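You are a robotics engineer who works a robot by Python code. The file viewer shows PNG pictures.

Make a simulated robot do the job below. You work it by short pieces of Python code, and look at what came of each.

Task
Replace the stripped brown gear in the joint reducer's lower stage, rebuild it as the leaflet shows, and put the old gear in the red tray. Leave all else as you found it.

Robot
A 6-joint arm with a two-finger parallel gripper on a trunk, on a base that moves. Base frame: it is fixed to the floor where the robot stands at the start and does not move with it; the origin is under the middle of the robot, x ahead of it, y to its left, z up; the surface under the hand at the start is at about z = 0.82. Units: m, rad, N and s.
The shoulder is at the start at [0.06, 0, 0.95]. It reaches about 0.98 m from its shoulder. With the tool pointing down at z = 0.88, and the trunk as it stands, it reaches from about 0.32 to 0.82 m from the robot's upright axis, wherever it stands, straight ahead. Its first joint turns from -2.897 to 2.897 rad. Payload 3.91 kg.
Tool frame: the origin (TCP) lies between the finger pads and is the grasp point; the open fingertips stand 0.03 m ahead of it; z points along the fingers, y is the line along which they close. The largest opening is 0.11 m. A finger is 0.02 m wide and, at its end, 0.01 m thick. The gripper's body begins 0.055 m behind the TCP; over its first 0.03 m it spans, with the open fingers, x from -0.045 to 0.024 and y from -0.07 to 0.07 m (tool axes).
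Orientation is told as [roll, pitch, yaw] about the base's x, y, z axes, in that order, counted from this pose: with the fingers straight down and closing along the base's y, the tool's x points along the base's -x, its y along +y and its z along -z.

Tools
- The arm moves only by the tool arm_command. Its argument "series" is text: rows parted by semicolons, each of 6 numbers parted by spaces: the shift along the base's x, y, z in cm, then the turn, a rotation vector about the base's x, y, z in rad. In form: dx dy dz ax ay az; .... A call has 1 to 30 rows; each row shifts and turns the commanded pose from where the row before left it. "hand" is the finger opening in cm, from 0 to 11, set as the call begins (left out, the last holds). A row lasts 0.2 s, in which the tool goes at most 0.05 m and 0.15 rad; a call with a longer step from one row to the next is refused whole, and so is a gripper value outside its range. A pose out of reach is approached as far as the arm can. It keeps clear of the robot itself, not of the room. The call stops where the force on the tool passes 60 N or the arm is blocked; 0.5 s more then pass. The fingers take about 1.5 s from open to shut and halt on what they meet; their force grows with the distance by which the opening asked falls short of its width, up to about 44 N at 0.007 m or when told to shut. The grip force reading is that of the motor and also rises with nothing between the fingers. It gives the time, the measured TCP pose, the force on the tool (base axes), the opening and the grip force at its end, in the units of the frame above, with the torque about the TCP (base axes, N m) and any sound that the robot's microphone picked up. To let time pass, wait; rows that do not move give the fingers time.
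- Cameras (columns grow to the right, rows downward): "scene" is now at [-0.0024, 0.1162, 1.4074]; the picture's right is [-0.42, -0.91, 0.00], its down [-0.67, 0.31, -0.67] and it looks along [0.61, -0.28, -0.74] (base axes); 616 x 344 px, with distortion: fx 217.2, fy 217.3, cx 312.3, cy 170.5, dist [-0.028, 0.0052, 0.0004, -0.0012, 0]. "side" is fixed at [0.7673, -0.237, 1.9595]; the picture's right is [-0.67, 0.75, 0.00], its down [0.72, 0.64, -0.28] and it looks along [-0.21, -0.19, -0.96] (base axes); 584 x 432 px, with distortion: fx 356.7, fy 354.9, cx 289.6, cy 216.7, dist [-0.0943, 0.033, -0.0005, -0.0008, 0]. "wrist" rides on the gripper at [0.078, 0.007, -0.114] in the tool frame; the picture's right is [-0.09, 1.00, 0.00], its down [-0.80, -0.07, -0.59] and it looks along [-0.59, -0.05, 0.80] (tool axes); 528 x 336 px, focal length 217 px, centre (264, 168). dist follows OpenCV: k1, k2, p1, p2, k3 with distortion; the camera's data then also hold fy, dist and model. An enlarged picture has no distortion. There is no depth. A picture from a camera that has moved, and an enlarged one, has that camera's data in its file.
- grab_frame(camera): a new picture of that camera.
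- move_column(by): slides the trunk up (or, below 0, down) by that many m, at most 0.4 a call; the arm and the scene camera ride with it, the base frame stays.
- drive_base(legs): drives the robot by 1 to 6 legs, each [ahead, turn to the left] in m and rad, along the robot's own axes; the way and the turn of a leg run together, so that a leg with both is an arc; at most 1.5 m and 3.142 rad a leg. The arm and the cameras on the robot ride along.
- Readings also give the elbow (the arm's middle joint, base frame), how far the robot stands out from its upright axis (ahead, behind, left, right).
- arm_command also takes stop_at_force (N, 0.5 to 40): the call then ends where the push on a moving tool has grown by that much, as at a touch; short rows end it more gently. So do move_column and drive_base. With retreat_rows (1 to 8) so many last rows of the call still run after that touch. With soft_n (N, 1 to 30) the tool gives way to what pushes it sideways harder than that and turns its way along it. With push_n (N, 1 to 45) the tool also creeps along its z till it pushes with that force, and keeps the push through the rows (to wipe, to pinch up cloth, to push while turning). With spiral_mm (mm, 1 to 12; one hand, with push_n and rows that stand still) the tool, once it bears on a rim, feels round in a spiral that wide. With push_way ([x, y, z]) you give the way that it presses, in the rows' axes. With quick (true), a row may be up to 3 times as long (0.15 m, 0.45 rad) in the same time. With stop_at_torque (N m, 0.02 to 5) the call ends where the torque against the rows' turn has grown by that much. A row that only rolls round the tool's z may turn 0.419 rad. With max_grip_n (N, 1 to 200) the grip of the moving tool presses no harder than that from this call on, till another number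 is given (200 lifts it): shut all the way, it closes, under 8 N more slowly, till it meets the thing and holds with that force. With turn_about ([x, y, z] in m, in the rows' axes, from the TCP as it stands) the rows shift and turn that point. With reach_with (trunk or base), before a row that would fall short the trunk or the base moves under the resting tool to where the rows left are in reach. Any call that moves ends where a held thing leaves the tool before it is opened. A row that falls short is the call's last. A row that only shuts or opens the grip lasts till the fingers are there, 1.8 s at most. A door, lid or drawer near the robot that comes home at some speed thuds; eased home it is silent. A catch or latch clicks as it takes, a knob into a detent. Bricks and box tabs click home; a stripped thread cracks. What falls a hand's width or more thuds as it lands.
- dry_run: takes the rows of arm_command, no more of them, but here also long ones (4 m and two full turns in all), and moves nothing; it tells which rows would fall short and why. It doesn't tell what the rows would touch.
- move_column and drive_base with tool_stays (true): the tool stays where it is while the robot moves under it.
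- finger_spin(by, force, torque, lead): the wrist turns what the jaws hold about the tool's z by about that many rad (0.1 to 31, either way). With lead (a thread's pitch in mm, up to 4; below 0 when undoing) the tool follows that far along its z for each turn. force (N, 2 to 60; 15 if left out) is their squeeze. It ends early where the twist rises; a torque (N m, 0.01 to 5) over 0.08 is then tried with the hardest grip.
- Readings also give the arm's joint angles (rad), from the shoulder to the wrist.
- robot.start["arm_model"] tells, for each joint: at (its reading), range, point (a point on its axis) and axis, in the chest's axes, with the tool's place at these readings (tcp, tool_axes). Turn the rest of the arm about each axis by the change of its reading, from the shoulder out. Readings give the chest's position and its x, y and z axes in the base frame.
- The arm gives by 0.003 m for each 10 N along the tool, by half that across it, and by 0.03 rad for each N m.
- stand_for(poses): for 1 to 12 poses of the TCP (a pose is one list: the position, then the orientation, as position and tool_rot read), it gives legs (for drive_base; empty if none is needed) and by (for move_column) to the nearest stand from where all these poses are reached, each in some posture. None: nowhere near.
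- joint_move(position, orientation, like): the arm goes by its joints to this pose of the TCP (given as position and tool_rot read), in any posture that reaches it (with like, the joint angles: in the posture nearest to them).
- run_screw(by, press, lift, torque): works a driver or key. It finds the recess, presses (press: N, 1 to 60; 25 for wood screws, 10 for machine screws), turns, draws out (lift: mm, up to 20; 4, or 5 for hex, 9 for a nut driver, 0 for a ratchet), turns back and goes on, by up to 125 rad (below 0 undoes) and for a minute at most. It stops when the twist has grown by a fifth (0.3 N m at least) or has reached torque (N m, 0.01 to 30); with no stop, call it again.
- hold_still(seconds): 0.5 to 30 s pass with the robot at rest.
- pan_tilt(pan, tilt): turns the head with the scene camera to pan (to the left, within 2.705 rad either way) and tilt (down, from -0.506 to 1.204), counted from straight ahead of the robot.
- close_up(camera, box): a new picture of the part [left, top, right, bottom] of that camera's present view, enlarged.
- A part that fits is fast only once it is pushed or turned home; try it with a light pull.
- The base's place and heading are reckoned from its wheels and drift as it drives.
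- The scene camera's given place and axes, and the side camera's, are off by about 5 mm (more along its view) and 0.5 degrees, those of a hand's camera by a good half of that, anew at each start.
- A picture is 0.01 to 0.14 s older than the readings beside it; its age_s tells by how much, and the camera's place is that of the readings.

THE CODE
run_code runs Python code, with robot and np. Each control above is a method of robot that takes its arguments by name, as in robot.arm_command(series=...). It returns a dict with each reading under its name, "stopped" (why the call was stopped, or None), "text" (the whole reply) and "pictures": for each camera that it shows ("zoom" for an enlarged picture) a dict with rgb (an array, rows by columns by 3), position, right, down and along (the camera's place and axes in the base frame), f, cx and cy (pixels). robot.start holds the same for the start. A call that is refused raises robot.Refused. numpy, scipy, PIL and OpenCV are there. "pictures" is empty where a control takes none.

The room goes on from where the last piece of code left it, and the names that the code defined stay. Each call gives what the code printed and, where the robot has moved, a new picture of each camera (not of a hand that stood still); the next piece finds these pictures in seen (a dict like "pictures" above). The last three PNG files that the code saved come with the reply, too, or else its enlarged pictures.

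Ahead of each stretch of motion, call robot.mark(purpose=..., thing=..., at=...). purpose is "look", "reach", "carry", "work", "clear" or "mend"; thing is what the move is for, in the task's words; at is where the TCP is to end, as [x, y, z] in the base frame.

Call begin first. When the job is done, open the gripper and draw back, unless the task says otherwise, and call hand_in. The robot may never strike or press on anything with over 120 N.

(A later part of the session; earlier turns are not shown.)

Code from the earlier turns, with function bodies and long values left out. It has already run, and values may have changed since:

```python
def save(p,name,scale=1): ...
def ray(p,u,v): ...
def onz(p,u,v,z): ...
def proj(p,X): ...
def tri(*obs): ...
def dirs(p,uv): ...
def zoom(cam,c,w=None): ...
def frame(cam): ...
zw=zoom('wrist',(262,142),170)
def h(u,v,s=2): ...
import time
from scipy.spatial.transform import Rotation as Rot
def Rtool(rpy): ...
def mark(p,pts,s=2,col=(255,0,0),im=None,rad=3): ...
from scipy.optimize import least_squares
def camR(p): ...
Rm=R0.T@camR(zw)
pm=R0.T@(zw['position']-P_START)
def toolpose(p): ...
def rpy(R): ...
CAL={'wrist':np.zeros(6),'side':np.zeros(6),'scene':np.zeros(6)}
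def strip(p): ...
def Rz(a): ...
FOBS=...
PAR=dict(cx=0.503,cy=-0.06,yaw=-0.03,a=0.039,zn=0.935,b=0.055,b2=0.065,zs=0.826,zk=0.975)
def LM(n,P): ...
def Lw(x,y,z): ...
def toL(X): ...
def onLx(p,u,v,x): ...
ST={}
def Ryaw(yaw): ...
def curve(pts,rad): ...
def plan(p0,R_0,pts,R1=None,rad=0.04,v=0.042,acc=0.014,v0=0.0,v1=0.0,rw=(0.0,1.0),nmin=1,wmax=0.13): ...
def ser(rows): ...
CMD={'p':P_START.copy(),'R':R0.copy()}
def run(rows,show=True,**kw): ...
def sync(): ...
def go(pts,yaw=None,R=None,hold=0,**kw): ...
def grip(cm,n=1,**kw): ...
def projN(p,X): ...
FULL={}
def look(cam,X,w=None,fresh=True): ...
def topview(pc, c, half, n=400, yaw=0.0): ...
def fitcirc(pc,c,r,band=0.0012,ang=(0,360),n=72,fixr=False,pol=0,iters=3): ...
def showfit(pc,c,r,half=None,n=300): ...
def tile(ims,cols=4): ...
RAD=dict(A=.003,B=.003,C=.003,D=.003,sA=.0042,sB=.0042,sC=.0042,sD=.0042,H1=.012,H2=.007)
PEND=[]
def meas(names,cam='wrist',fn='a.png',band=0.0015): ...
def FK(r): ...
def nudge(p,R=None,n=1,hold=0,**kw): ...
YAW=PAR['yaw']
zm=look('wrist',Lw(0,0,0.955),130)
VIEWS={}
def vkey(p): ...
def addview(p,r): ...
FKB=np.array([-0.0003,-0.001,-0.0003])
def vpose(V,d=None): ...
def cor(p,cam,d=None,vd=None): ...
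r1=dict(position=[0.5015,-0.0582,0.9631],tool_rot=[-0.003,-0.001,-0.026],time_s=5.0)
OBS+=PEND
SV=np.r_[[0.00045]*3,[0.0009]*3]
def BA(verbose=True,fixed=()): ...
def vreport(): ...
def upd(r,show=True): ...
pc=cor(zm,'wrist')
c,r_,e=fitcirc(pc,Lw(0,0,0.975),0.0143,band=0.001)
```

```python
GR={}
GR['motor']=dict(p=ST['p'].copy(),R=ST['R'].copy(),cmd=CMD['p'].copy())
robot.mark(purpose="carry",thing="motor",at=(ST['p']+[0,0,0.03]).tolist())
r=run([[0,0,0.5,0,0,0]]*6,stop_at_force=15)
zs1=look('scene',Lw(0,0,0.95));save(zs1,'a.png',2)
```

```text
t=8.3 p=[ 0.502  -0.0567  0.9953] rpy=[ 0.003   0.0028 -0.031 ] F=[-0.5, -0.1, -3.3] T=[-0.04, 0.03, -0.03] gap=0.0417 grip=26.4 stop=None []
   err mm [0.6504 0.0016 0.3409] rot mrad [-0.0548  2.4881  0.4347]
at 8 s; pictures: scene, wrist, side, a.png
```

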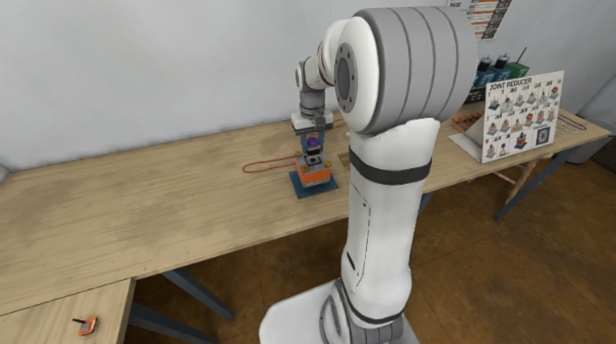

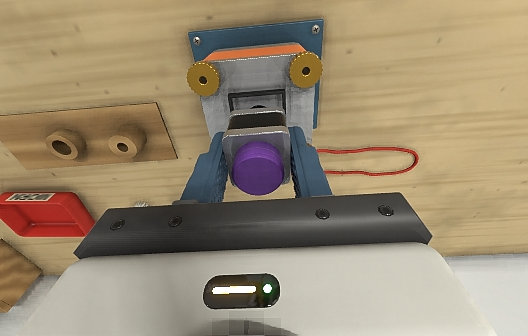

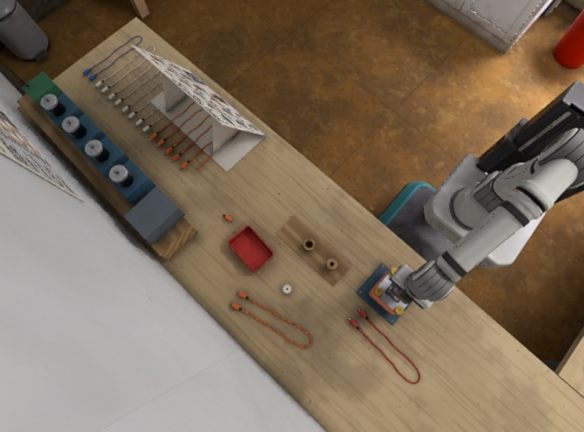

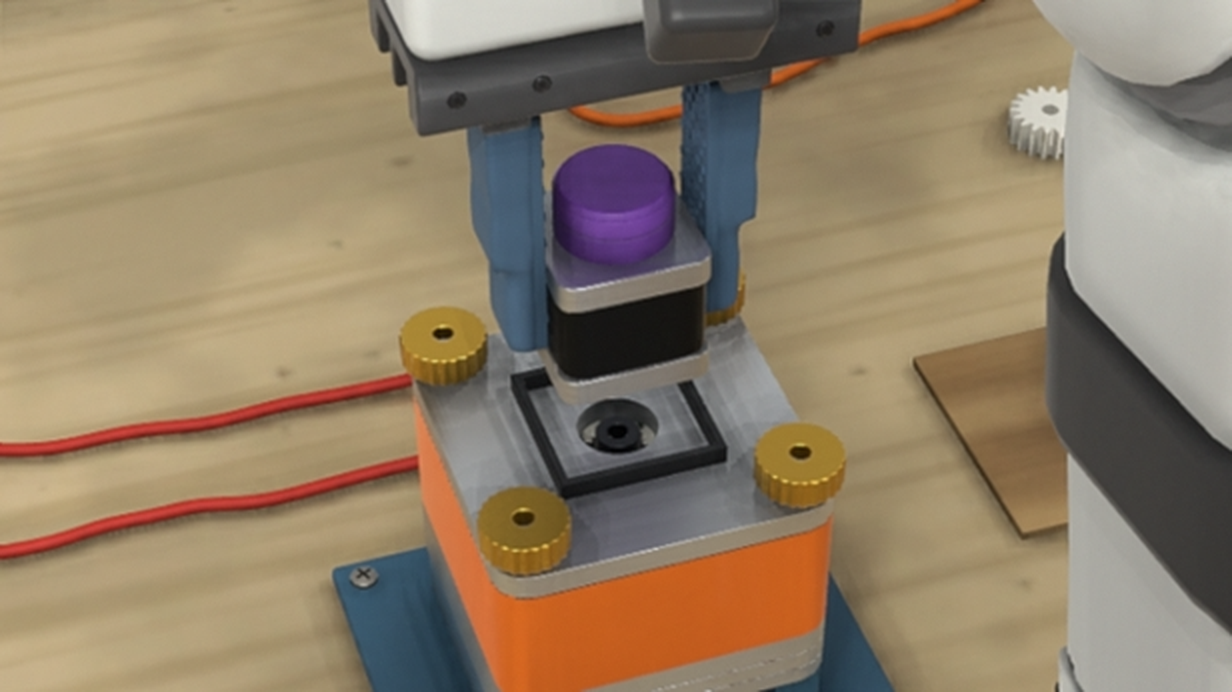

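```python
meas(['A','B','sA','sB','H1','H2'],fn='b.png');OBS+=PEND
BA(False)
OFFm=Lw(0,0,0.92)-GR['motor']['p'];print(OFFm)
H1=LM('H1',PAR)
tgt=H1-OFFm
robot.mark(purpose="carry",thing="motor",at=tgt.tolist())
r=go([ST['p']+[0,0,0.025],[tgt[0],tgt[1],1.02],tgt+[0,0,0.032]],rad=[0.02,0.09],R=Ryaw(PAR['yaw']))
meas(['H2'],fn='b.png')
z_=look('wrist',H1,130);save(z_,'a.png',2)
```

```text
A d mm [ 1.0548 -0.0465] r 3.02 e 0.019
B d mm [1.053  0.7311] r 3.02 e 0.018
sA d mm [ 0.8815 -0.081 ] r 4.17 e 0.044
sB d mm [0.839  0.7308] r 4.18 e 0.034
H1 d mm [ 1.729 -1.69 ] r 12.17 e 0.057
H2 d mm [ 1.7253 -1.0383] r 7.16 e 0.034
[ 0.0013 -0.0003 -0.0442]
t=11.3 p=[ 0.5482 -0.3457  0.916 ] rpy=[ 0.0032  0.0033 -0.0319] F=[0.2, -0.8, -2.6] T=[-0.02, -0.02, -0.01] gap=0.0417 grip=25.9 stop=None []
   err mm [ 0.898  -1.2526 -1.164 ] rot mrad [ 3.3159  3.1724 -2.1409]
H2 d mm [1.1643 0.384 ] r 7.11 e 0.035
at 11 s; pictures: scene, wrist, side, b.png, a.png
```

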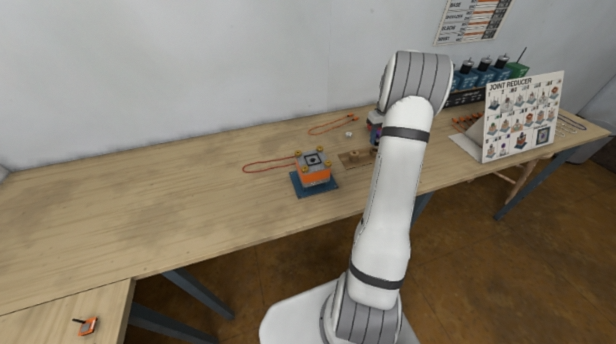

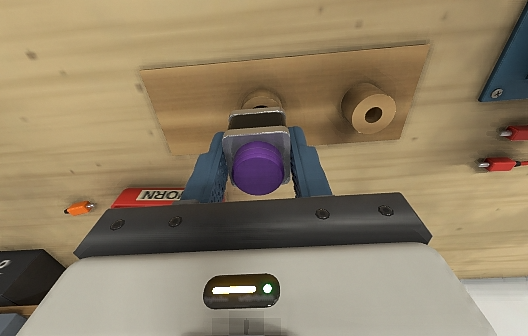

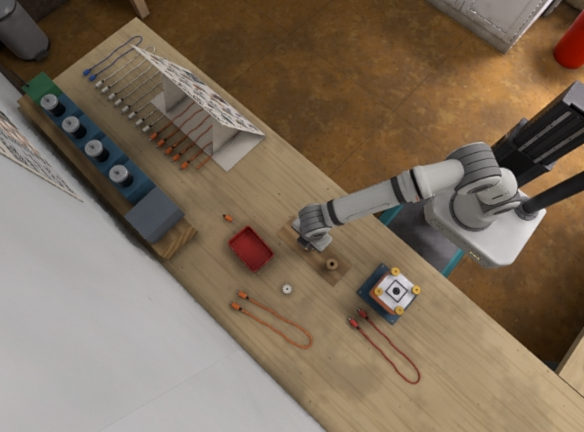

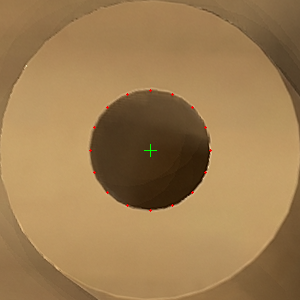

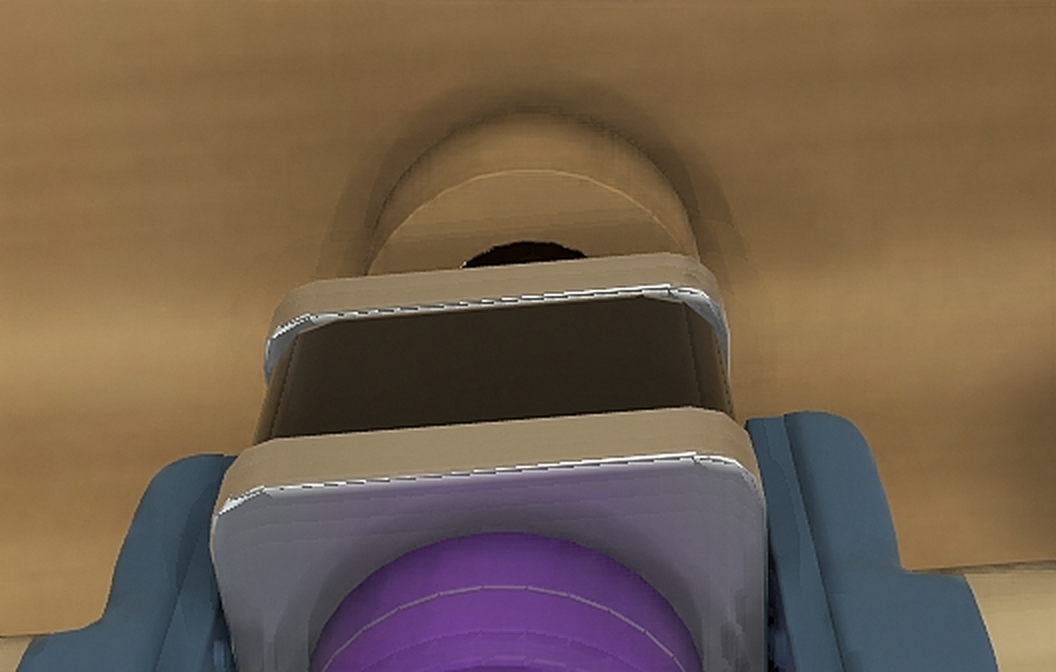

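```python
meas(['H2','sA'],fn='b.png');OBS+=PEND
BA(False)
pc=cor(z_,'wrist');c,r_,e=fitcirc(pc,LM('H1',PAR),0.02,band=0.002,ang=(115,245),pol=0)
print(c,r_,e,LM('H1',PAR))
c2,r2,e=fitcirc(pc,LM('H1',PAR),0.012,band=0.0015,ang=(145,215),fixr=True);print(c2,r2,e)
save(tile([showfit(pc,c,r_,0.03,500),showfit(pc,c2,r2,0.03,500)]),'a.png')
OBS.append(('wrist',strip(z_),'H1',proj(pc,c2),1.5))
BA();vreport()
print('need',(LM('H1',PAR)-(Lw(0,0,0.92)-vpose(sorted(VIEWS.values(),key=lambda V:V['t'])[2])[0])-ST['p'])*1000)
```

```text
H2 d mm [1.1629 0.3834] r 7.11 e 0.035
sA d mm [ 0.101  -0.0202] r 1.77 e 0.086
[ 0.5492 -0.3441  0.8412] 0.019688659570260423 4.8119410523983844e-05 [ 0.5491 -0.345   0.8412]
[ 0.5493 -0.344   0.8412] 0.012 6.308183893018876e-05
wrist [ 0.0029 -0.0029  0.0013 -0.001   0.006  -0.007 ] +- [0.0003 0.0003 0.0005 0.0016 0.0012 0.0014]
side [-0.0017  0.0003  0.0034  0.001   0.0036 -0.0006] +- [0.0028 0.0025 0.002  0.0021 0.0025 0.0022]
scene [-0.0017 -0.0048 -0.0048  0.0003 -0.0035  0.0034] +- [0.0019 0.0024 0.0019 0.0031 0.0025 0.0021]
{'cx': (0.5022, 0.0005), 'cy': (-0.0576, 0.0003), 'yaw': (-0.0286, 0.0018), 'a': (0.0391, 0.0001), 'zn': (0.9325, 0.0007), 'b': (0.056, 0.0002), 'b2': (0.066, 0.0001), 'zs': (0.8251, 0.0008), 'zk': (0.9746, 0.0012), 'H1x': (0.549, 0.0006), 'H1y': (-0.3443, 0.0006), 'H1z': (0.8416, 0.0008), 'H2x': (0.5519, 0.0005), 'H2y': (-0.2494, 0.0004), 'H2z': (0.8536, 0.0007)}
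rms 0.4245774949082781 []
0.0 [ 0.4253 -0.0565  1.0222] [-0.0004  0.      0.0005] cam:[ 0.2 -0.1  0. ][ 0.4 -0.  -0.5] read:[ 0.8 -0.   0.4][-2.6 -0.   0.5] fk:[ 0.3 -0.2 -0.4][ 0.2 -0.5 -0.5]
5.0 [ 0.5022 -0.0586  0.9642] [-0.0037 -0.001  -0.025 ] cam:[-0.4  0.  -0.5][ 0.6  0.6 -0.9] read:[-0.7  0.4 -1.1][ 0.7 -0.1 -1. ] fk:[-0.2  0.1 -0.6][ 1.  -0.1 -1.4]
6.7 [ 0.501  -0.0572  0.9647] [ 0.0047  0.0016 -0.0307] cam:[-1.8 -0.4 -0.6][0.2 0.2 0.5] read:[ 0.2 -0.9 -1. ][ 0.3  0.4 -1.3] fk:[ 0.1  0.2 -0.3][-0.4 -0.6  0. ]
8.3 [ 0.5016 -0.0571  0.9943] [ 0.0034  0.0031 -0.0308] cam:[0.4 0.8 1.4][-0.4 -0.2  0.6] read:[0.7 0.6 1.3][-0.4 -1.1 -1.2] fk:[ 0.2 -0.3  0.2][-0.5  0.4 -1.6]
11.3 [ 0.5481 -0.3456  0.9156] [ 0.0033  0.0033 -0.0333] cam:[-0.  -0.   0.7][-0.5 -0.5  1.4] read:[ 1.  -0.5  0.6][-0.3  0.7  1.3] fk:[-0.6  0.2  0.1][1.3 0.6 1.3]
need [ -0.2671   1.7346 -29.2206]
at 11 s; pictures: b.png, a.png
```

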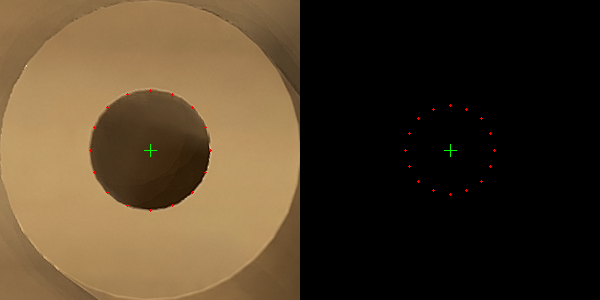

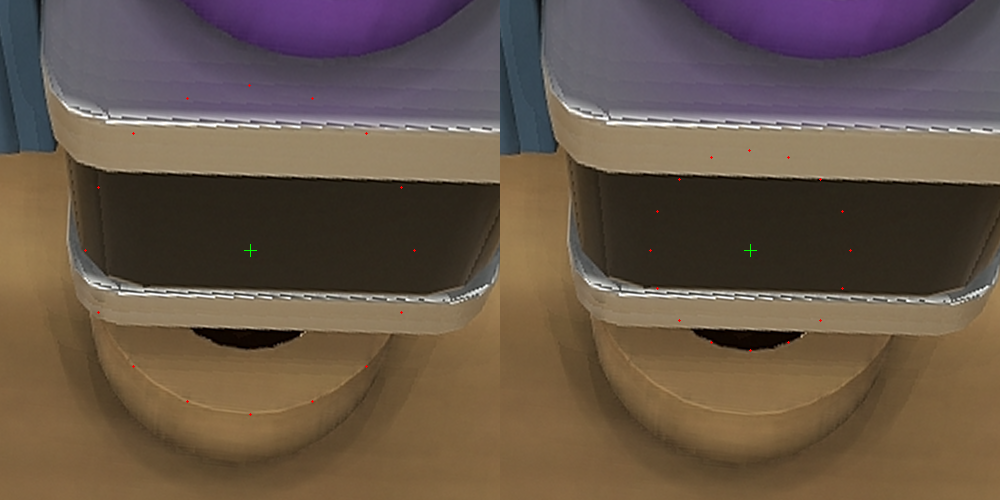

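```python
bad=[i for i,o in enumerate(OBS) if o[0]=='wrist' and o[2]=='sA' and vkey(o[1])==vkey(ST['w'])]
for i in bad[::-1]: OBS.pop(i)
def meas(names,cam='wrist',fn='m.png',band=0.0018,add=True,ba=True,verbose=True):
    ims=[];PEND.clear();FULL[cam]=frame(cam);Hh,Ww=FULL[cam]['rgb'].shape[:2];txt=[]
    for n in names:
        X=LM(n,PAR);u,v=proj(cor(FULL[cam],cam),X)
        if not(4<u<Ww-4 and 4<v<Hh-4): continue
        p=look(cam,X,fresh=False);pc=cor(p,cam)
        c,r_,e=fitcirc(pc,X,RAD[n],band=band)
        ok=abs(r_-RAD[n])<0.00025 and e<0.00008
        txt.append(f"{n}{'' if ok else '(BAD)'} {np.round((c-X)[:2]*1000,2)} r{r_*1000:.2f} e{e*1000:.2f}")
        if ok: PEND.append((cam,strip(p),n,proj(pc,c),1.0))
        ims.append(showfit(pc,c,r_,n=200))
    if verbose: print(' | '.join(txt))
    if fn and ims: save(tile(ims,6),fn)
    if add:
        have={(vkey(o[1]),o[2]) for o in OBS if isinstance(o[2],str)}
        OBS.extend([o for o in PEND if (vkey(o[1]),o[2]) not in have])
        if ba and PEND: BA(False)
BA(False)
GR['motor']['V']=sorted(VIEWS.values(),key=lambda V:V['t'])[2]
OFFm=Lw(0,0,0.92)-vpose(GR['motor']['V'])[0]
d=LM('H1',PAR)-OFFm-ST['p'];print(d*1000)
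rows=[[d[0]*50,d[1]*50,-0.5,0,0,0]]*2+[[0,0,-0.5,0,0,0]]*3+[[0,0,-0.2,0,0,0]]*4
r=run(rows,stop_at_force=5)
z_=look('wrist',LM('H1',PAR),130);save(z_,'a.png',2)
```

```text
[  0.2885   1.8669 -30.1644]
t=14.0 p=[ 0.548  -0.3433  0.8868] rpy=[ 0.0042  0.0034 -0.0318] F=[-0.4, 0.1, -1.5] T=[0.07, 0.02, -0.01] gap=0.0417 grip=26.1 stop=stopped in row 9: the force on the tool changed by as much as was asked; the commanded pose now lies on the row's line, as far along as the tool got ["stopped in row 9: the force on the tool changed by as much as was asked; the commanded pose now lies on the row's line, as far along as the tool got"]
at 14 s; pictures: scene, wrist, side, a.png
```

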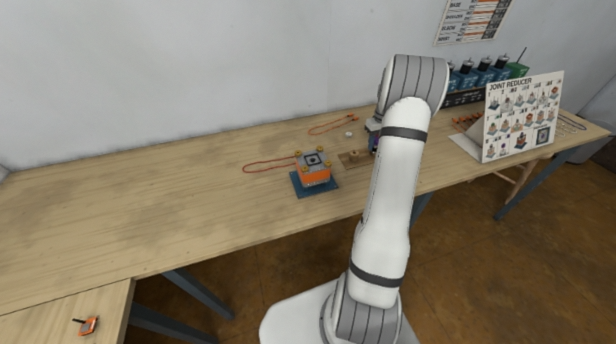

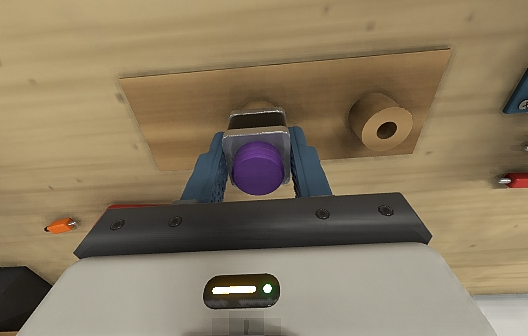

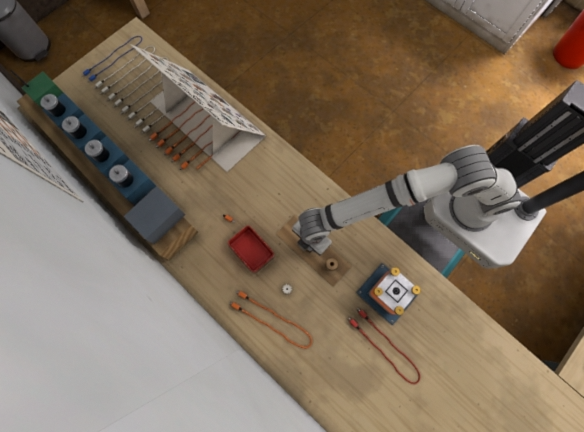

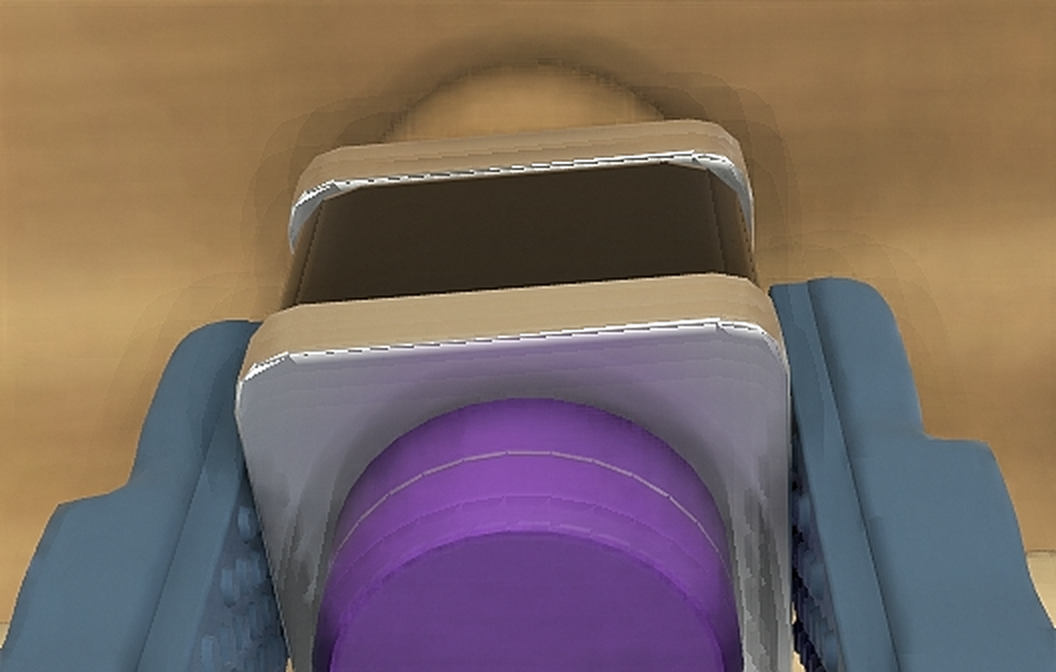

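```python
meas(['H2','sA'],fn=None);print(ST['p'],LM('H1',PAR)-OFFm)
GR['motor']['rest']=VIEWS[vkey(ST['w'])]
zs2=look('scene',Lw(0,0,0.92));zd2=look('side',Lw(0,0,0.92))
save(zs2['rgb'][60:290,160:460],'a.png',4);save(zd2['rgb'][60:380,130:450],'b.png',3)
```

```text
H2 [-0.37  0.2 ] r7.12 e0.03
[ 0.5482 -0.3434  0.8868] [ 0.5481 -0.3438  0.8859]
at 14 s; pictures: a.png, b.png
```

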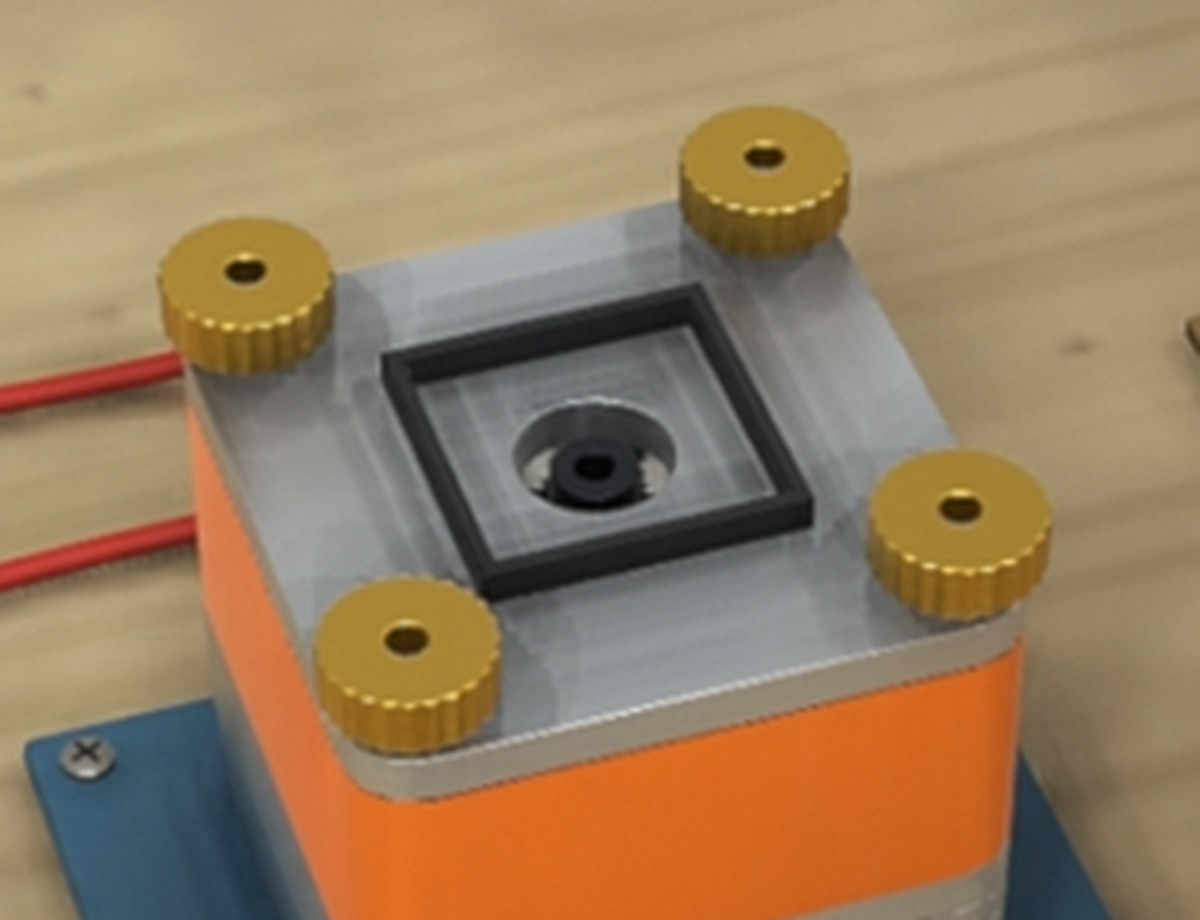

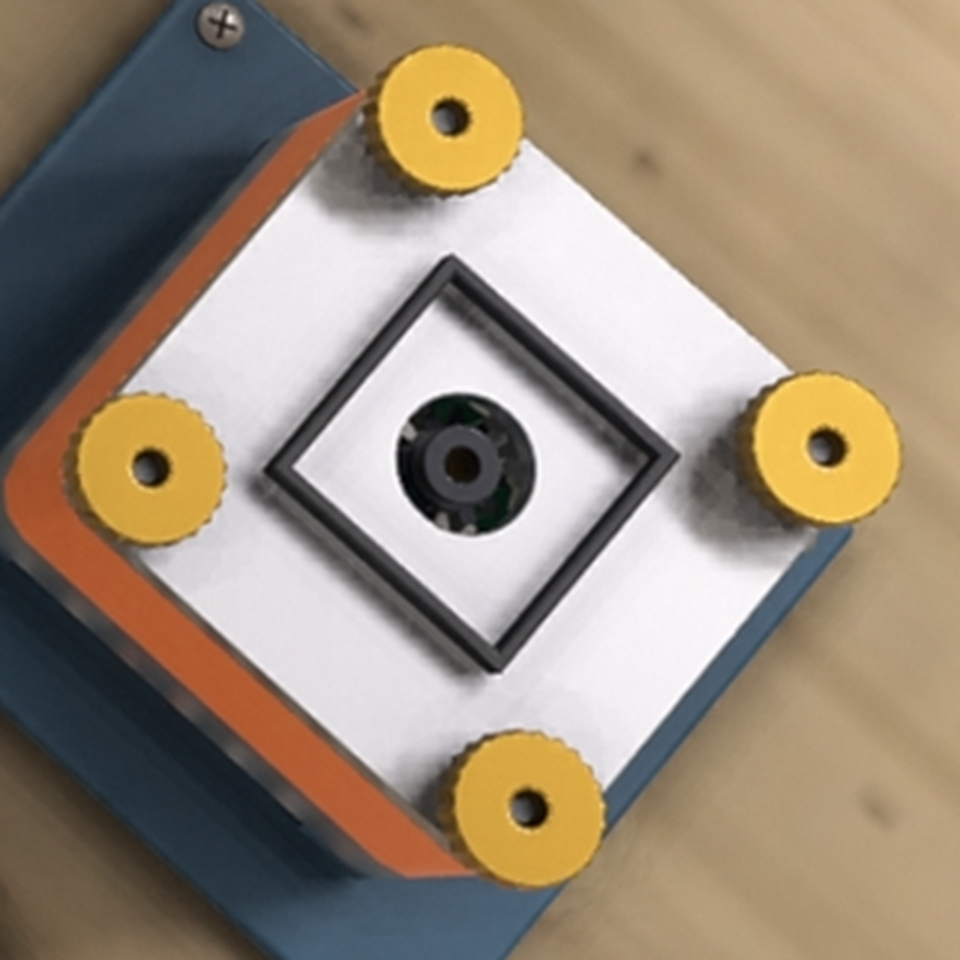

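```python
cs2,cd2=cor(zs2,'scene'),cor(zd2,'side')
def hs(u,v): return ((u+.5)/4-.5+160,(v+.5)/4-.5+60)
def hd(u,v): return ((u+.5)/3-.5+130,(v+.5)/3-.5+60)
for n,a,b in (('frA',(812,495),(450,254)),('frB',(484,573),(681,456)),('frC',(381,354),(499,669)),('frD',(699,283),(266,467)),('hole',(596,456),(466,463)),('sun',(594,466),(461,464)),('A',(960,509),(449,117)),('B',(406,639),(826,448)),('C',(245,271),(529,807)),('D',(765,157),(151,467))):
    X,e=tri((cs2,*hs(*a)),(cd2,*hd(*b)));print(n,toL(X),np.round(e,4))
for z in (0.921,0.923,0.925): print(z,np.linalg.norm(toL(onz(cs2,*hs(960,619),z))[:2]-[-.039,-.039]))
print(np.linalg.norm(onz(cd2,*hd(396,463),0.92)-onz(cd2,*hd(537,463),0.92)),np.linalg.norm(onz(cd2,*hd(424,463),0.915)-onz(cd2,*hd(500,463),0.915)))
```

```text
frA [-0.0234 -0.0242  0.9257] [0. 0.]
frB [-0.0236  0.0235  0.926 ] [0.0003 0.0003]
frC [0.0235 0.0233 0.9255] [0. 0.]
frD [ 0.0242 -0.0244  0.9248] [0. 0.]
hole [-0.0002 -0.0004  0.9197] [0.0003 0.0003]
sun [-0.     -0.0003  0.9176] [0.0001 0.0001]
A [-0.039  -0.0394  0.9325] [0.0001 0.0001]
B [-0.0388  0.0388  0.9328] [0.0001 0.0001]
C [0.0388 0.0387 0.9327] [0.0001 0.0001]
D [ 0.0388 -0.0394  0.9326] [0.0003 0.0003]
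0.921 0.00935299689587076
0.923 0.011347910082465273
0.925 0.013348604507454452
0.023239291551998678 0.012586551312117734
at 14 s; pictures: none, as the robot has not moved
```

```python
robot.mark(purpose="clear",thing="motor",at=(ST['p']+[0,0,0.06]).tolist())
r=grip(5.4)
ZN=0.9572
A=LM('A',PAR);tgt=np.r_[A[:2],ZN+0.001]
robot.mark(purpose="reach",thing="thumb nut",at=tgt.tolist())
p0=CMD['p'].copy()
r=go([p0+[0,0,0.115],[tgt[0],tgt[1],1.002],tgt],rad=[0.05,0.03],R=Ryaw(PAR['yaw']))
meas(['A','B','C','D','sA','sB','H2'])
print(ST['p'],rpy(ST['R']),'need',(np.r_[LM('A',PAR)[:2],ZN]-ST['p'])*1000)
z_=look('wrist',LM('A',PAR),110);save(z_,'a.png',2)
```

```text
t=14.5 p=[ 0.5481 -0.343   0.8869] rpy=[ 0.0013 -0.0054 -0.0318] F=[-0.5, 1.0, 0.9] T=[-0.04, -0.04, 0.01] gap=0.0538 grip=0.0 stop=None ['mean force: [0.1, -0.21, -0.46]']
   err mm [0.0962 0.3339 0.1773] rot mrad [-3.1838 -8.6966 -0.0265]
t=17.6 p=[ 0.462  -0.0951  0.9579] rpy=[-0.0043 -0.0067 -0.0233] F=[-0.2, -1.2, -0.2] T=[-0.05, -0.01, 0.0] gap=0.0538 grip=0.0 stop=None []
   err mm [ 0.0166  0.3861 -0.3085] rot mrad [-4.4312 -6.603   4.1954]
A [0.65 0.34] r3.00 e0.02 | B [0.66 0.68] r2.98 e0.02 | C(BAD) [ 1.08 -0.33] r3.62 e0.30 | D(BAD) [1.07 0.3 ] r3.85 e0.30 | sA [0.54 0.21] r4.15 e0.04 | sB [0.56 0.52] r4.18 e0.04 | H2 [ 1.07 -0.2 ] r7.13 e0.05
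[ 0.4617 -0.0954  0.9575] [-0.0041 -0.0063 -0.0234] need [ 0.309   0.0007 -0.2696]
at 18 s; pictures: scene, wrist, side, m.png, a.png
```

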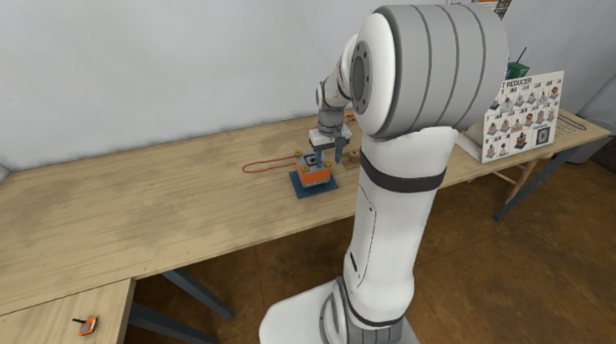

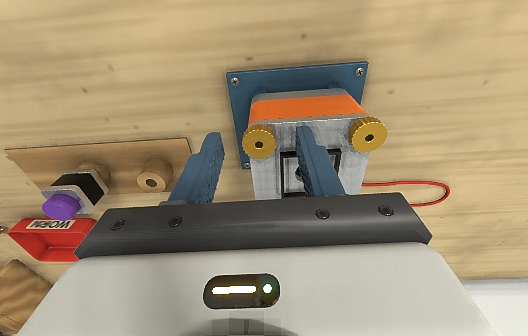

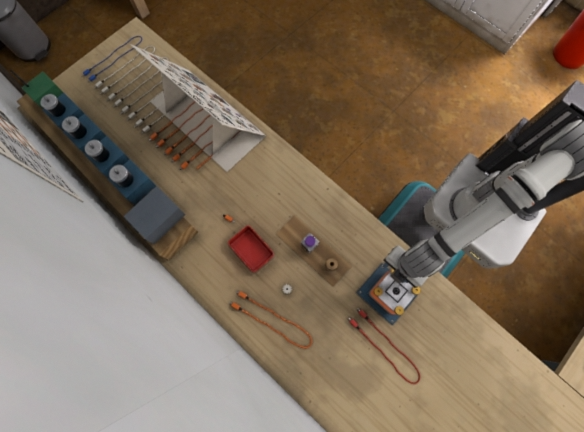

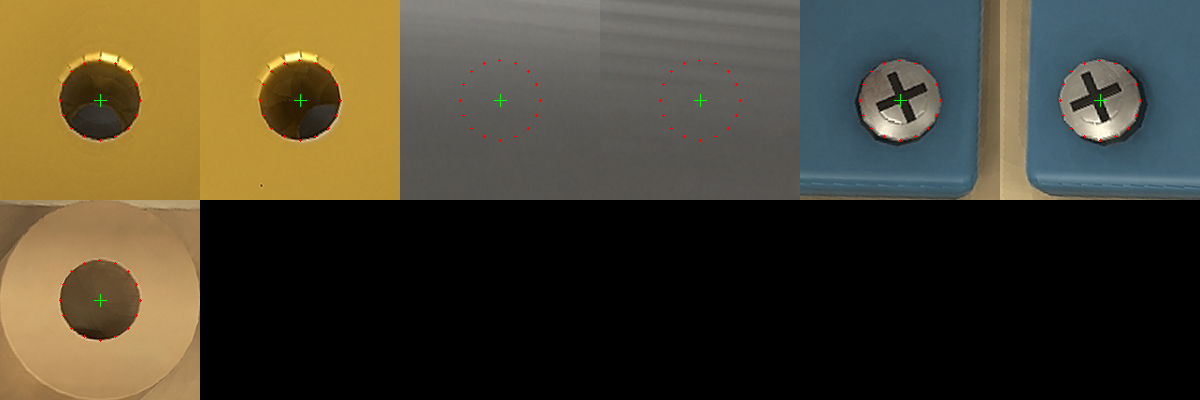

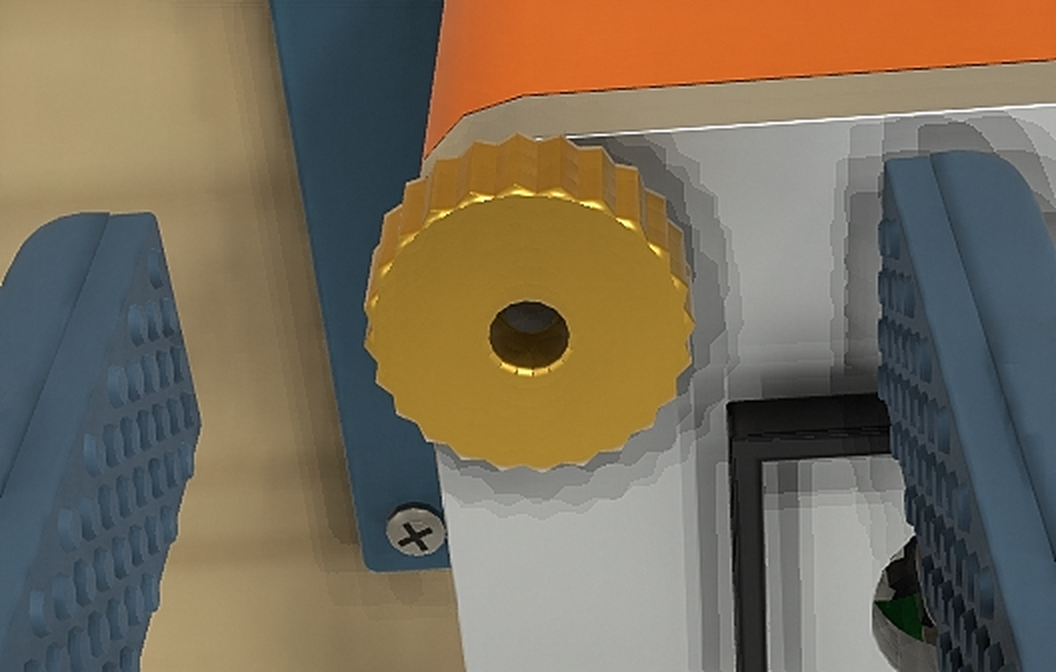

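```python
CMD['R']=Rtool([-0.0042,-0.0034,-0.0255]);CMD['p']=CMD['p']+[-0.0004,0.0007,0]
def run(rows,show=True,**kw):
    p0,R_0=CMD['p'].copy(),CMD['R'].copy()
    r=robot.arm_command(series=ser(rows),**kw)
    upd(r,show)
    import re
    m=re.search(r'in row (\d+)',r['stopped'] or '');n=int(m.group(1)) if m else len(rows)
    for i,row in enumerate(rows[:n]):
        d=np.array(row[:3])/100;f=1.0
        if m and i==n-1 and d@d>1e-12: f=float(((ST['p']-CMD['p'])@d)/(d@d))
        CMD['p']=CMD['p']+d*f;CMD['R']=Rot.from_rotvec(np.array(row[3:])*min(max(f,0),1)).as_matrix()@CMD['R']
    if any(k in kw for k in ('push_n','soft_n')): CMD['p']=ST['p'].copy()
    if show: print('   err mm',(ST['p']-CMD['p'])*1000,'rot mrad',Rot.from_matrix(ST['R']@CMD['R'].T).as_rotvec()*1000)
    return r
robot.mark(purpose="work",thing="thumb nut",at=ST['p'].tolist())
pb=ST['p'].copy()
r=robot.finger_spin(by=-31,force=20,torque=0.5,lead=-0.8)
upd(r);print(r['text'])
z_=look('wrist',LM('A',PAR),110);save(z_,'a.png',2)
z2_=look('scene',LM('A',PAR));save(z2_,'b.png',2)
```

```text
t=90.9 p=[ 0.4607 -0.095   0.9592] rpy=[-0.0086  0.0024  2.4316] F=[0.2, 0.0, 0.3] T=[0.01, -0.01, 0.01] gap=0.0382 grip=0.0 stop=None ['mean force: [0.01, -0.28, 0.15]', 'fingers rolled: -18.151', 'strokes: 7']
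time_s: 90.9
position: [0.4608, -0.0945, 0.9589]
tool_rot: [-0.009, 0.004, 2.432]
ft_force: [0.2, 0.0, 0.3]
mean force: [0.01, -0.28, 0.15]
wrist_torque: [0.01, -0.01, 0.01]
finger_gap: 0.0382
finger_force: 0.0
joint angles: [0.236, 0.117, 0.0, 2.056, 0.009, 0.962, -2.672]
elbow: [0.1416, -0.022, 1.3429]
trunk travel left (down, up): [-0.375, 0.235]
robot x, y, heading: [-0.0036, -0.0005, -0.001]
stands out: [0.539, 0.26, 0.263, 0.263]
chest position: [-0.0, 0.0005, 0.9502]
chest axes: [[1.0, 0.0, -0.0001], [0.0, 1.0, 0.0], [0.0001, 0.0, 1.0]]
head pan, tilt: [-0.351, 0.801]
fingers rolled: -18.151
strokes: 7
at 91 s; pictures: scene, wrist, side, a.png, b.png
```

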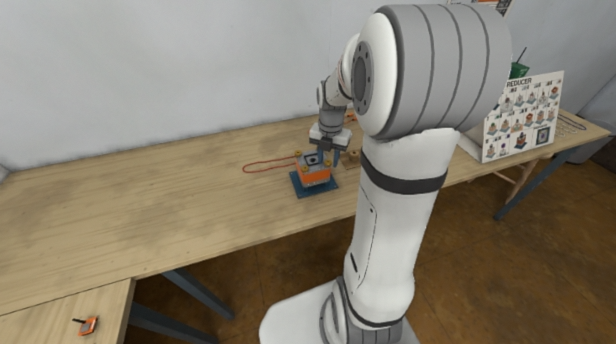

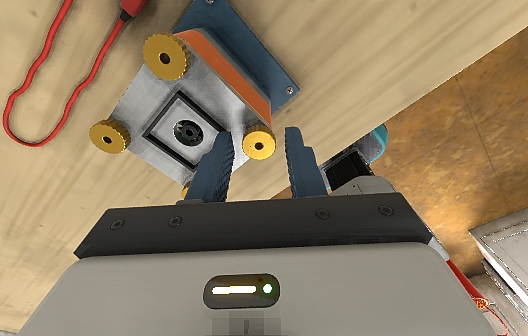

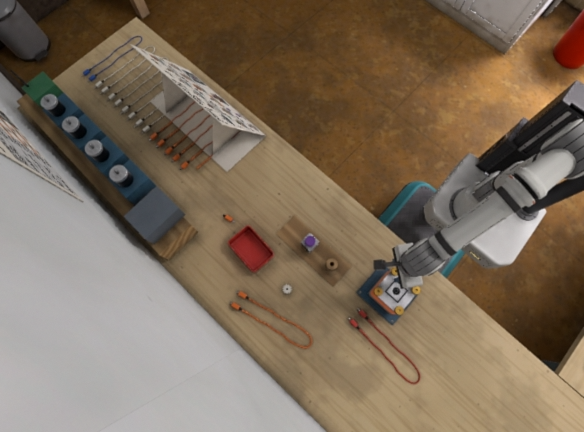

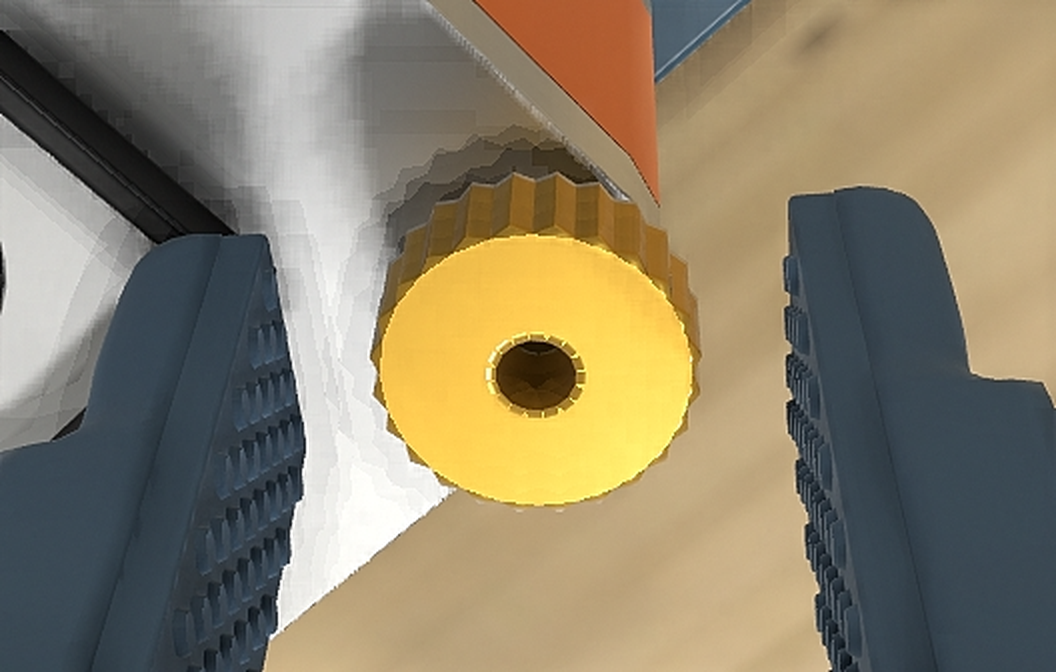

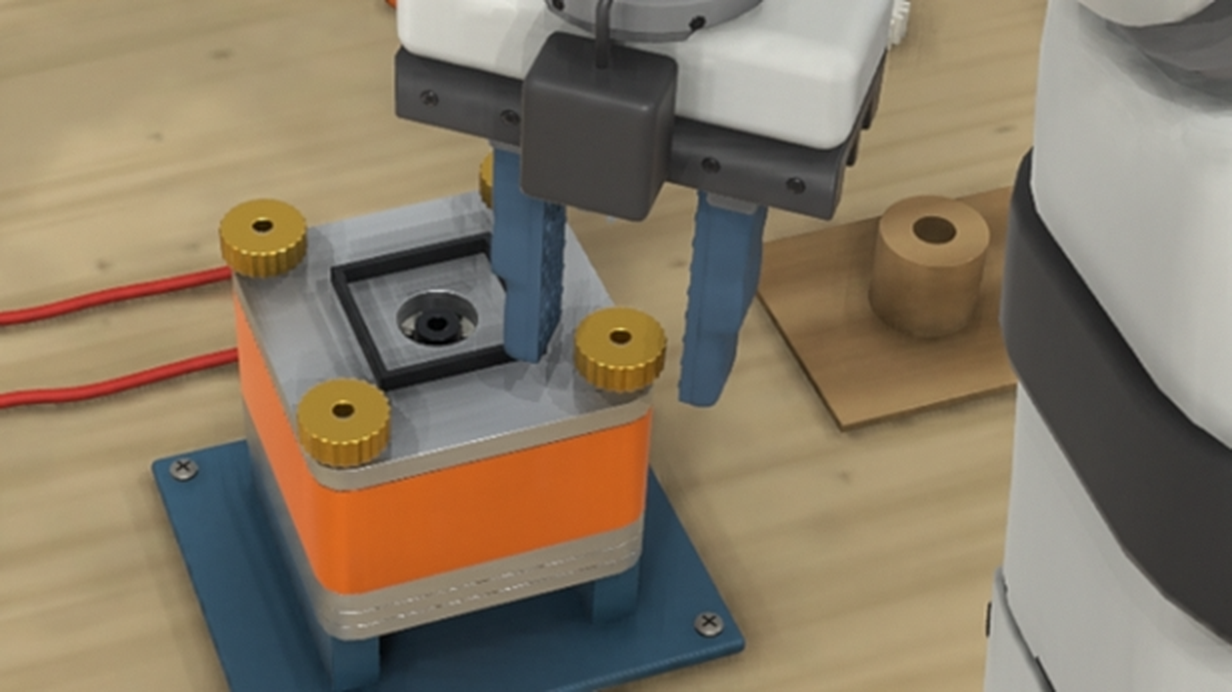

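```python
meas(['B','C','D','sA','sB','sC','sD'],band=0.002,ba=False);BA();vreport()
def onaxis(pc,u,v,xy):
    o,d=ray(pc,u,v);t=((np.array(xy)-o[:2])@d[:2])/(d[:2]@d[:2]);X=o+d*t;return X,X[:2]-xy
def nutz(n,z0,cam='wrist'):
    X=LM(n,PAR);X[2]=z0;p=look(cam,X);pc=cor(p,cam)
    for i in range(2):
        c,r_,e=fitcirc(pc,X,0.003,band=0.0012,fixr=True);Y,off=onaxis(pc,*proj(pc,c),X[:2]);X[2]=Y[2]
    return X[2],off,e,showfit(pc,c,r_)
o=nutz('A',PAR['zn']+0.002);print(o[:3],o[0]-PAR['zn']);save(o[3],'a.png')
print(toL(onaxis(cor(z2_,'scene'),*h(620,337),LM('A',PAR)[:2])[0]),toL(onaxis(cor(z2_,'scene'),*h(343,410),LM('B',PAR)[:2])[0]))
```

```text
B(BAD) [-1.1   0.03] r3.41 e0.26 | C [-1.63  0.3 ] r2.97 e0.03 | D [-1.72  0.67] r2.98 e0.02 | sA(BAD) [-0.77  0.59] r3.53 e0.20 | sB(BAD) [-0.2  -0.16] r4.82 e0.42 | sC(BAD) [-0.22  0.09] r4.24 e0.23
wrist [ 0.0028 -0.0028  0.0006  0.0002  0.0068 -0.008 ] +- [0.0002 0.0003 0.0005 0.0016 0.0011 0.0013]
side [-0.0008  0.0006  0.0038  0.0013  0.0034 -0.0022] +- [0.0028 0.0025 0.0018 0.0021 0.0025 0.002 ]
scene [-0.0016 -0.0054 -0.0038 -0.0003 -0.0035  0.0035] +- [0.0019 0.0023 0.0019 0.003  0.0025 0.0021]
{'cx': (0.5013, 0.0003), 'cy': (-0.0574, 0.0002), 'yaw': (-0.0277, 0.0016), 'a': (0.0389, 0.0001), 'zn': (0.9335, 0.0006), 'b': (0.0559, 0.0002), 'b2': (0.0658, 0.0002), 'zs': (0.8264, 0.0008), 'zk': (0.9755, 0.0011), 'H1x': (0.5485, 0.0005), 'H1y': (-0.344, 0.0005), 'H1z': (0.842, 0.0007), 'H2x': (0.5512, 0.0004), 'H2y': (-0.2489, 0.0003), 'H2z': (0.8541, 0.0006)}
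rms 0.38088171427877465 []
0.0 [ 0.4255 -0.0564  1.0221] [-0.0004 -0.0001  0.0004] cam:[-0.  -0.2  0.1][ 0.4  0.1 -0.4] read:[ 0.6 -0.1  0.5][-2.6  0.1  0.6] fk:[ 0.1 -0.2 -0.3][ 0.2 -0.4 -0.4]
5.0 [ 0.5022 -0.0585  0.964 ] [-0.0037 -0.0011 -0.0254] cam:[-0.4 -0.1 -0.4][ 0.6  0.7 -0.5] read:[-0.7  0.3 -0.9][ 0.7  0.  -0.6] fk:[-0.2  0.  -0.5][ 0.9 -0.  -1. ]
6.7 [ 0.5009 -0.0571  0.9645] [ 0.0047  0.0016 -0.031 ] cam:[-1.8 -0.5 -0.4][0.2 0.3 0.9] read:[ 0.3 -1.  -0.8][ 0.3  0.4 -1. ] fk:[ 0.1  0.1 -0.1][-0.4 -0.5  0.4]
8.3 [ 0.5016 -0.0569  0.9941] [ 0.0033  0.003  -0.0312] cam:[0.4 0.6 1.6][-0.3 -0.1  0.9] read:[0.7 0.4 1.5][-0.4 -0.9 -0.8] fk:[ 0.2 -0.4  0.4][-0.4  0.6 -1.2]
11.3 [ 0.5478 -0.3455  0.916 ] [ 0.0032  0.0034 -0.0317] cam:[ 0.2 -0.1  0.3][-0.4 -0.5 -0.1] read:[ 1.3 -0.6  0.2][-0.2  0.6 -0.3] fk:[-0.3  0.1 -0.3][ 1.3  0.5 -0.2]
14.0 [ 0.5481 -0.3433  0.8868] [ 0.0043  0.0034 -0.0318] cam:[ 0.4 -0.  -0.5][ 0.3 -0.3  0.5] read:[-0.5  0.3  0.9][-1.2  0.6 -0.1] fk:[-0.1 -0.4 -0.6][ 0.2  0.5 -1.2]
14.5 [ 0.5481 -0.343   0.8869] [ 0.0013 -0.0054 -0.0318] cam:[ 0.3  0.2 -0.3][ 0.  -0.2 -0. ] read:[-0.5  0.1  0.8][-0.3  0.4  0.8] fk:[ 0.2 -0.3 -0.5][ 0.2  0.2 -0.8]
17.6 [ 0.4617 -0.0953  0.9574] [-0.0041 -0.0063 -0.0235] cam:[ 0.7 -0.1  0.7][-0.7 -0.6  0.8] read:[0.1 0.8 0.7][ 1.1  0.3 -0.5] fk:[0.1 0.1 0.1][-0.1 -0.6 -0.7]
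90.9 [ 0.4612 -0.0953  0.9595] [-0.0088  0.0025  2.4318] cam:[-0.5  0.1 -0.3][-0.1  0.8 -0. ] read:[-0.4  0.8 -0.6][-0.8 -1.3  0.2] fk:[-0.7 -0.2 -0.1][ 0.5 -0.3 -0.9]
(np.float64(0.936432833580447), array([0.0001, 0.0001]), 2.591028262627056e-05) 0.0029699561858259615
[-0.0391 -0.0393  0.9364] [-0.039   0.0386  0.9337]
at 91 s; pictures: m.png, a.png
```

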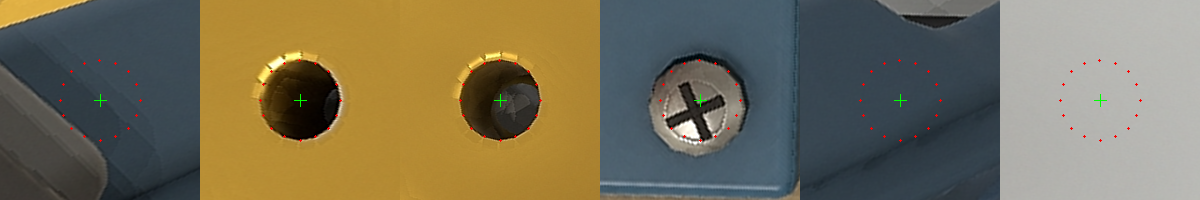

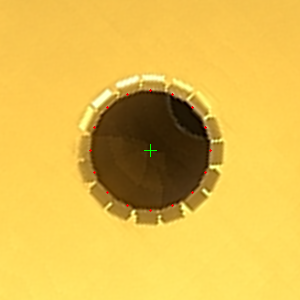

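```python
LM0=LM
def LM(n,P):
    if '@' in n:
        b=n.split('@')[0];X=(LM0(b,P) if b!='O' else np.array([P['cx'],P['cy'],0.])).copy();X[2]=P[n+'z'];return X
    return LM0(n,P)
PAR['A@1z']=0.9364;RAD['A@1']=0.003
meas(['A@1','sA'],band=0.0006,ba=False,fn=None);OBS.append(('scene',strip(z2_),'A@1',h(620,337),0.7));BA()
t0=time.time()
robot.mark(purpose="work",thing="thumb nut",at=ST['p'].tolist())
r=robot.finger_spin(by=-31,force=20,torque=0.5,lead=-1.0)
upd(r);print(time.time()-t0)
o=nutz('A',PAR['zn']+0.006);print(o[:3],o[0]-PAR['zn'])
z2_=look('scene',LM('A',PAR));save(z2_,'b.png',2)
```

```text
A@1 [0.1  0.12] r3.00 e0.03 | sA [0.12 0.17] r4.15 e0.06
wrist [ 0.0028 -0.0028  0.0006  0.0001  0.0069 -0.0079] +- [0.0002 0.0003 0.0005 0.0013 0.0011 0.0013]
side [-0.0009  0.0007  0.0038  0.0013  0.0035 -0.0022] +- [0.0027 0.0025 0.0018 0.0021 0.0024 0.002 ]
scene [-0.0022 -0.0055 -0.0035 -0.0004 -0.0027  0.0033] +- [0.0018 0.0021 0.0019 0.0028 0.0024 0.0021]
{'cx': (0.5013, 0.0003), 'cy': (-0.0574, 0.0002), 'yaw': (-0.0277, 0.0016), 'a': (0.0389, 0.0001), 'zn': (0.9334, 0.0006), 'b': (0.0559, 0.0001), 'b2': (0.0658, 0.0001), 'zs': (0.8264, 0.0007), 'zk': (0.9754, 0.0011), 'H1x': (0.5486, 0.0005), 'H1y': (-0.3439, 0.0005), 'H1z': (0.842, 0.0007), 'H2x': (0.5512, 0.0004), 'H2y': (-0.2489, 0.0003), 'H2z': (0.8541, 0.0006), 'A@1z': (0.9365, 0.0006)}
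rms 0.3805384503642503 [('wr', 'f', [-1.0, 1.8])]
t=133.6 p=[ 0.4605 -0.0951  0.9644] rpy=[-0.0094 -0.0002  2.4349] F=[-0.5, -0.3, -0.1] T=[0.03, 0.03, 0.04] gap=0.024 grip=20.9 stop=it has come off its thread and is still held ['fingers rolled: -9.425', 'strokes: 4', 'stopped: it has come off its thread and is still held']
46.90661001205444
(np.float64(0.9426205150760272), array([-0.0002, -0.0002]), 6.522780241652879e-05) 0.00919445135974073
at 134 s; pictures: scene, wrist, side, b.png
```

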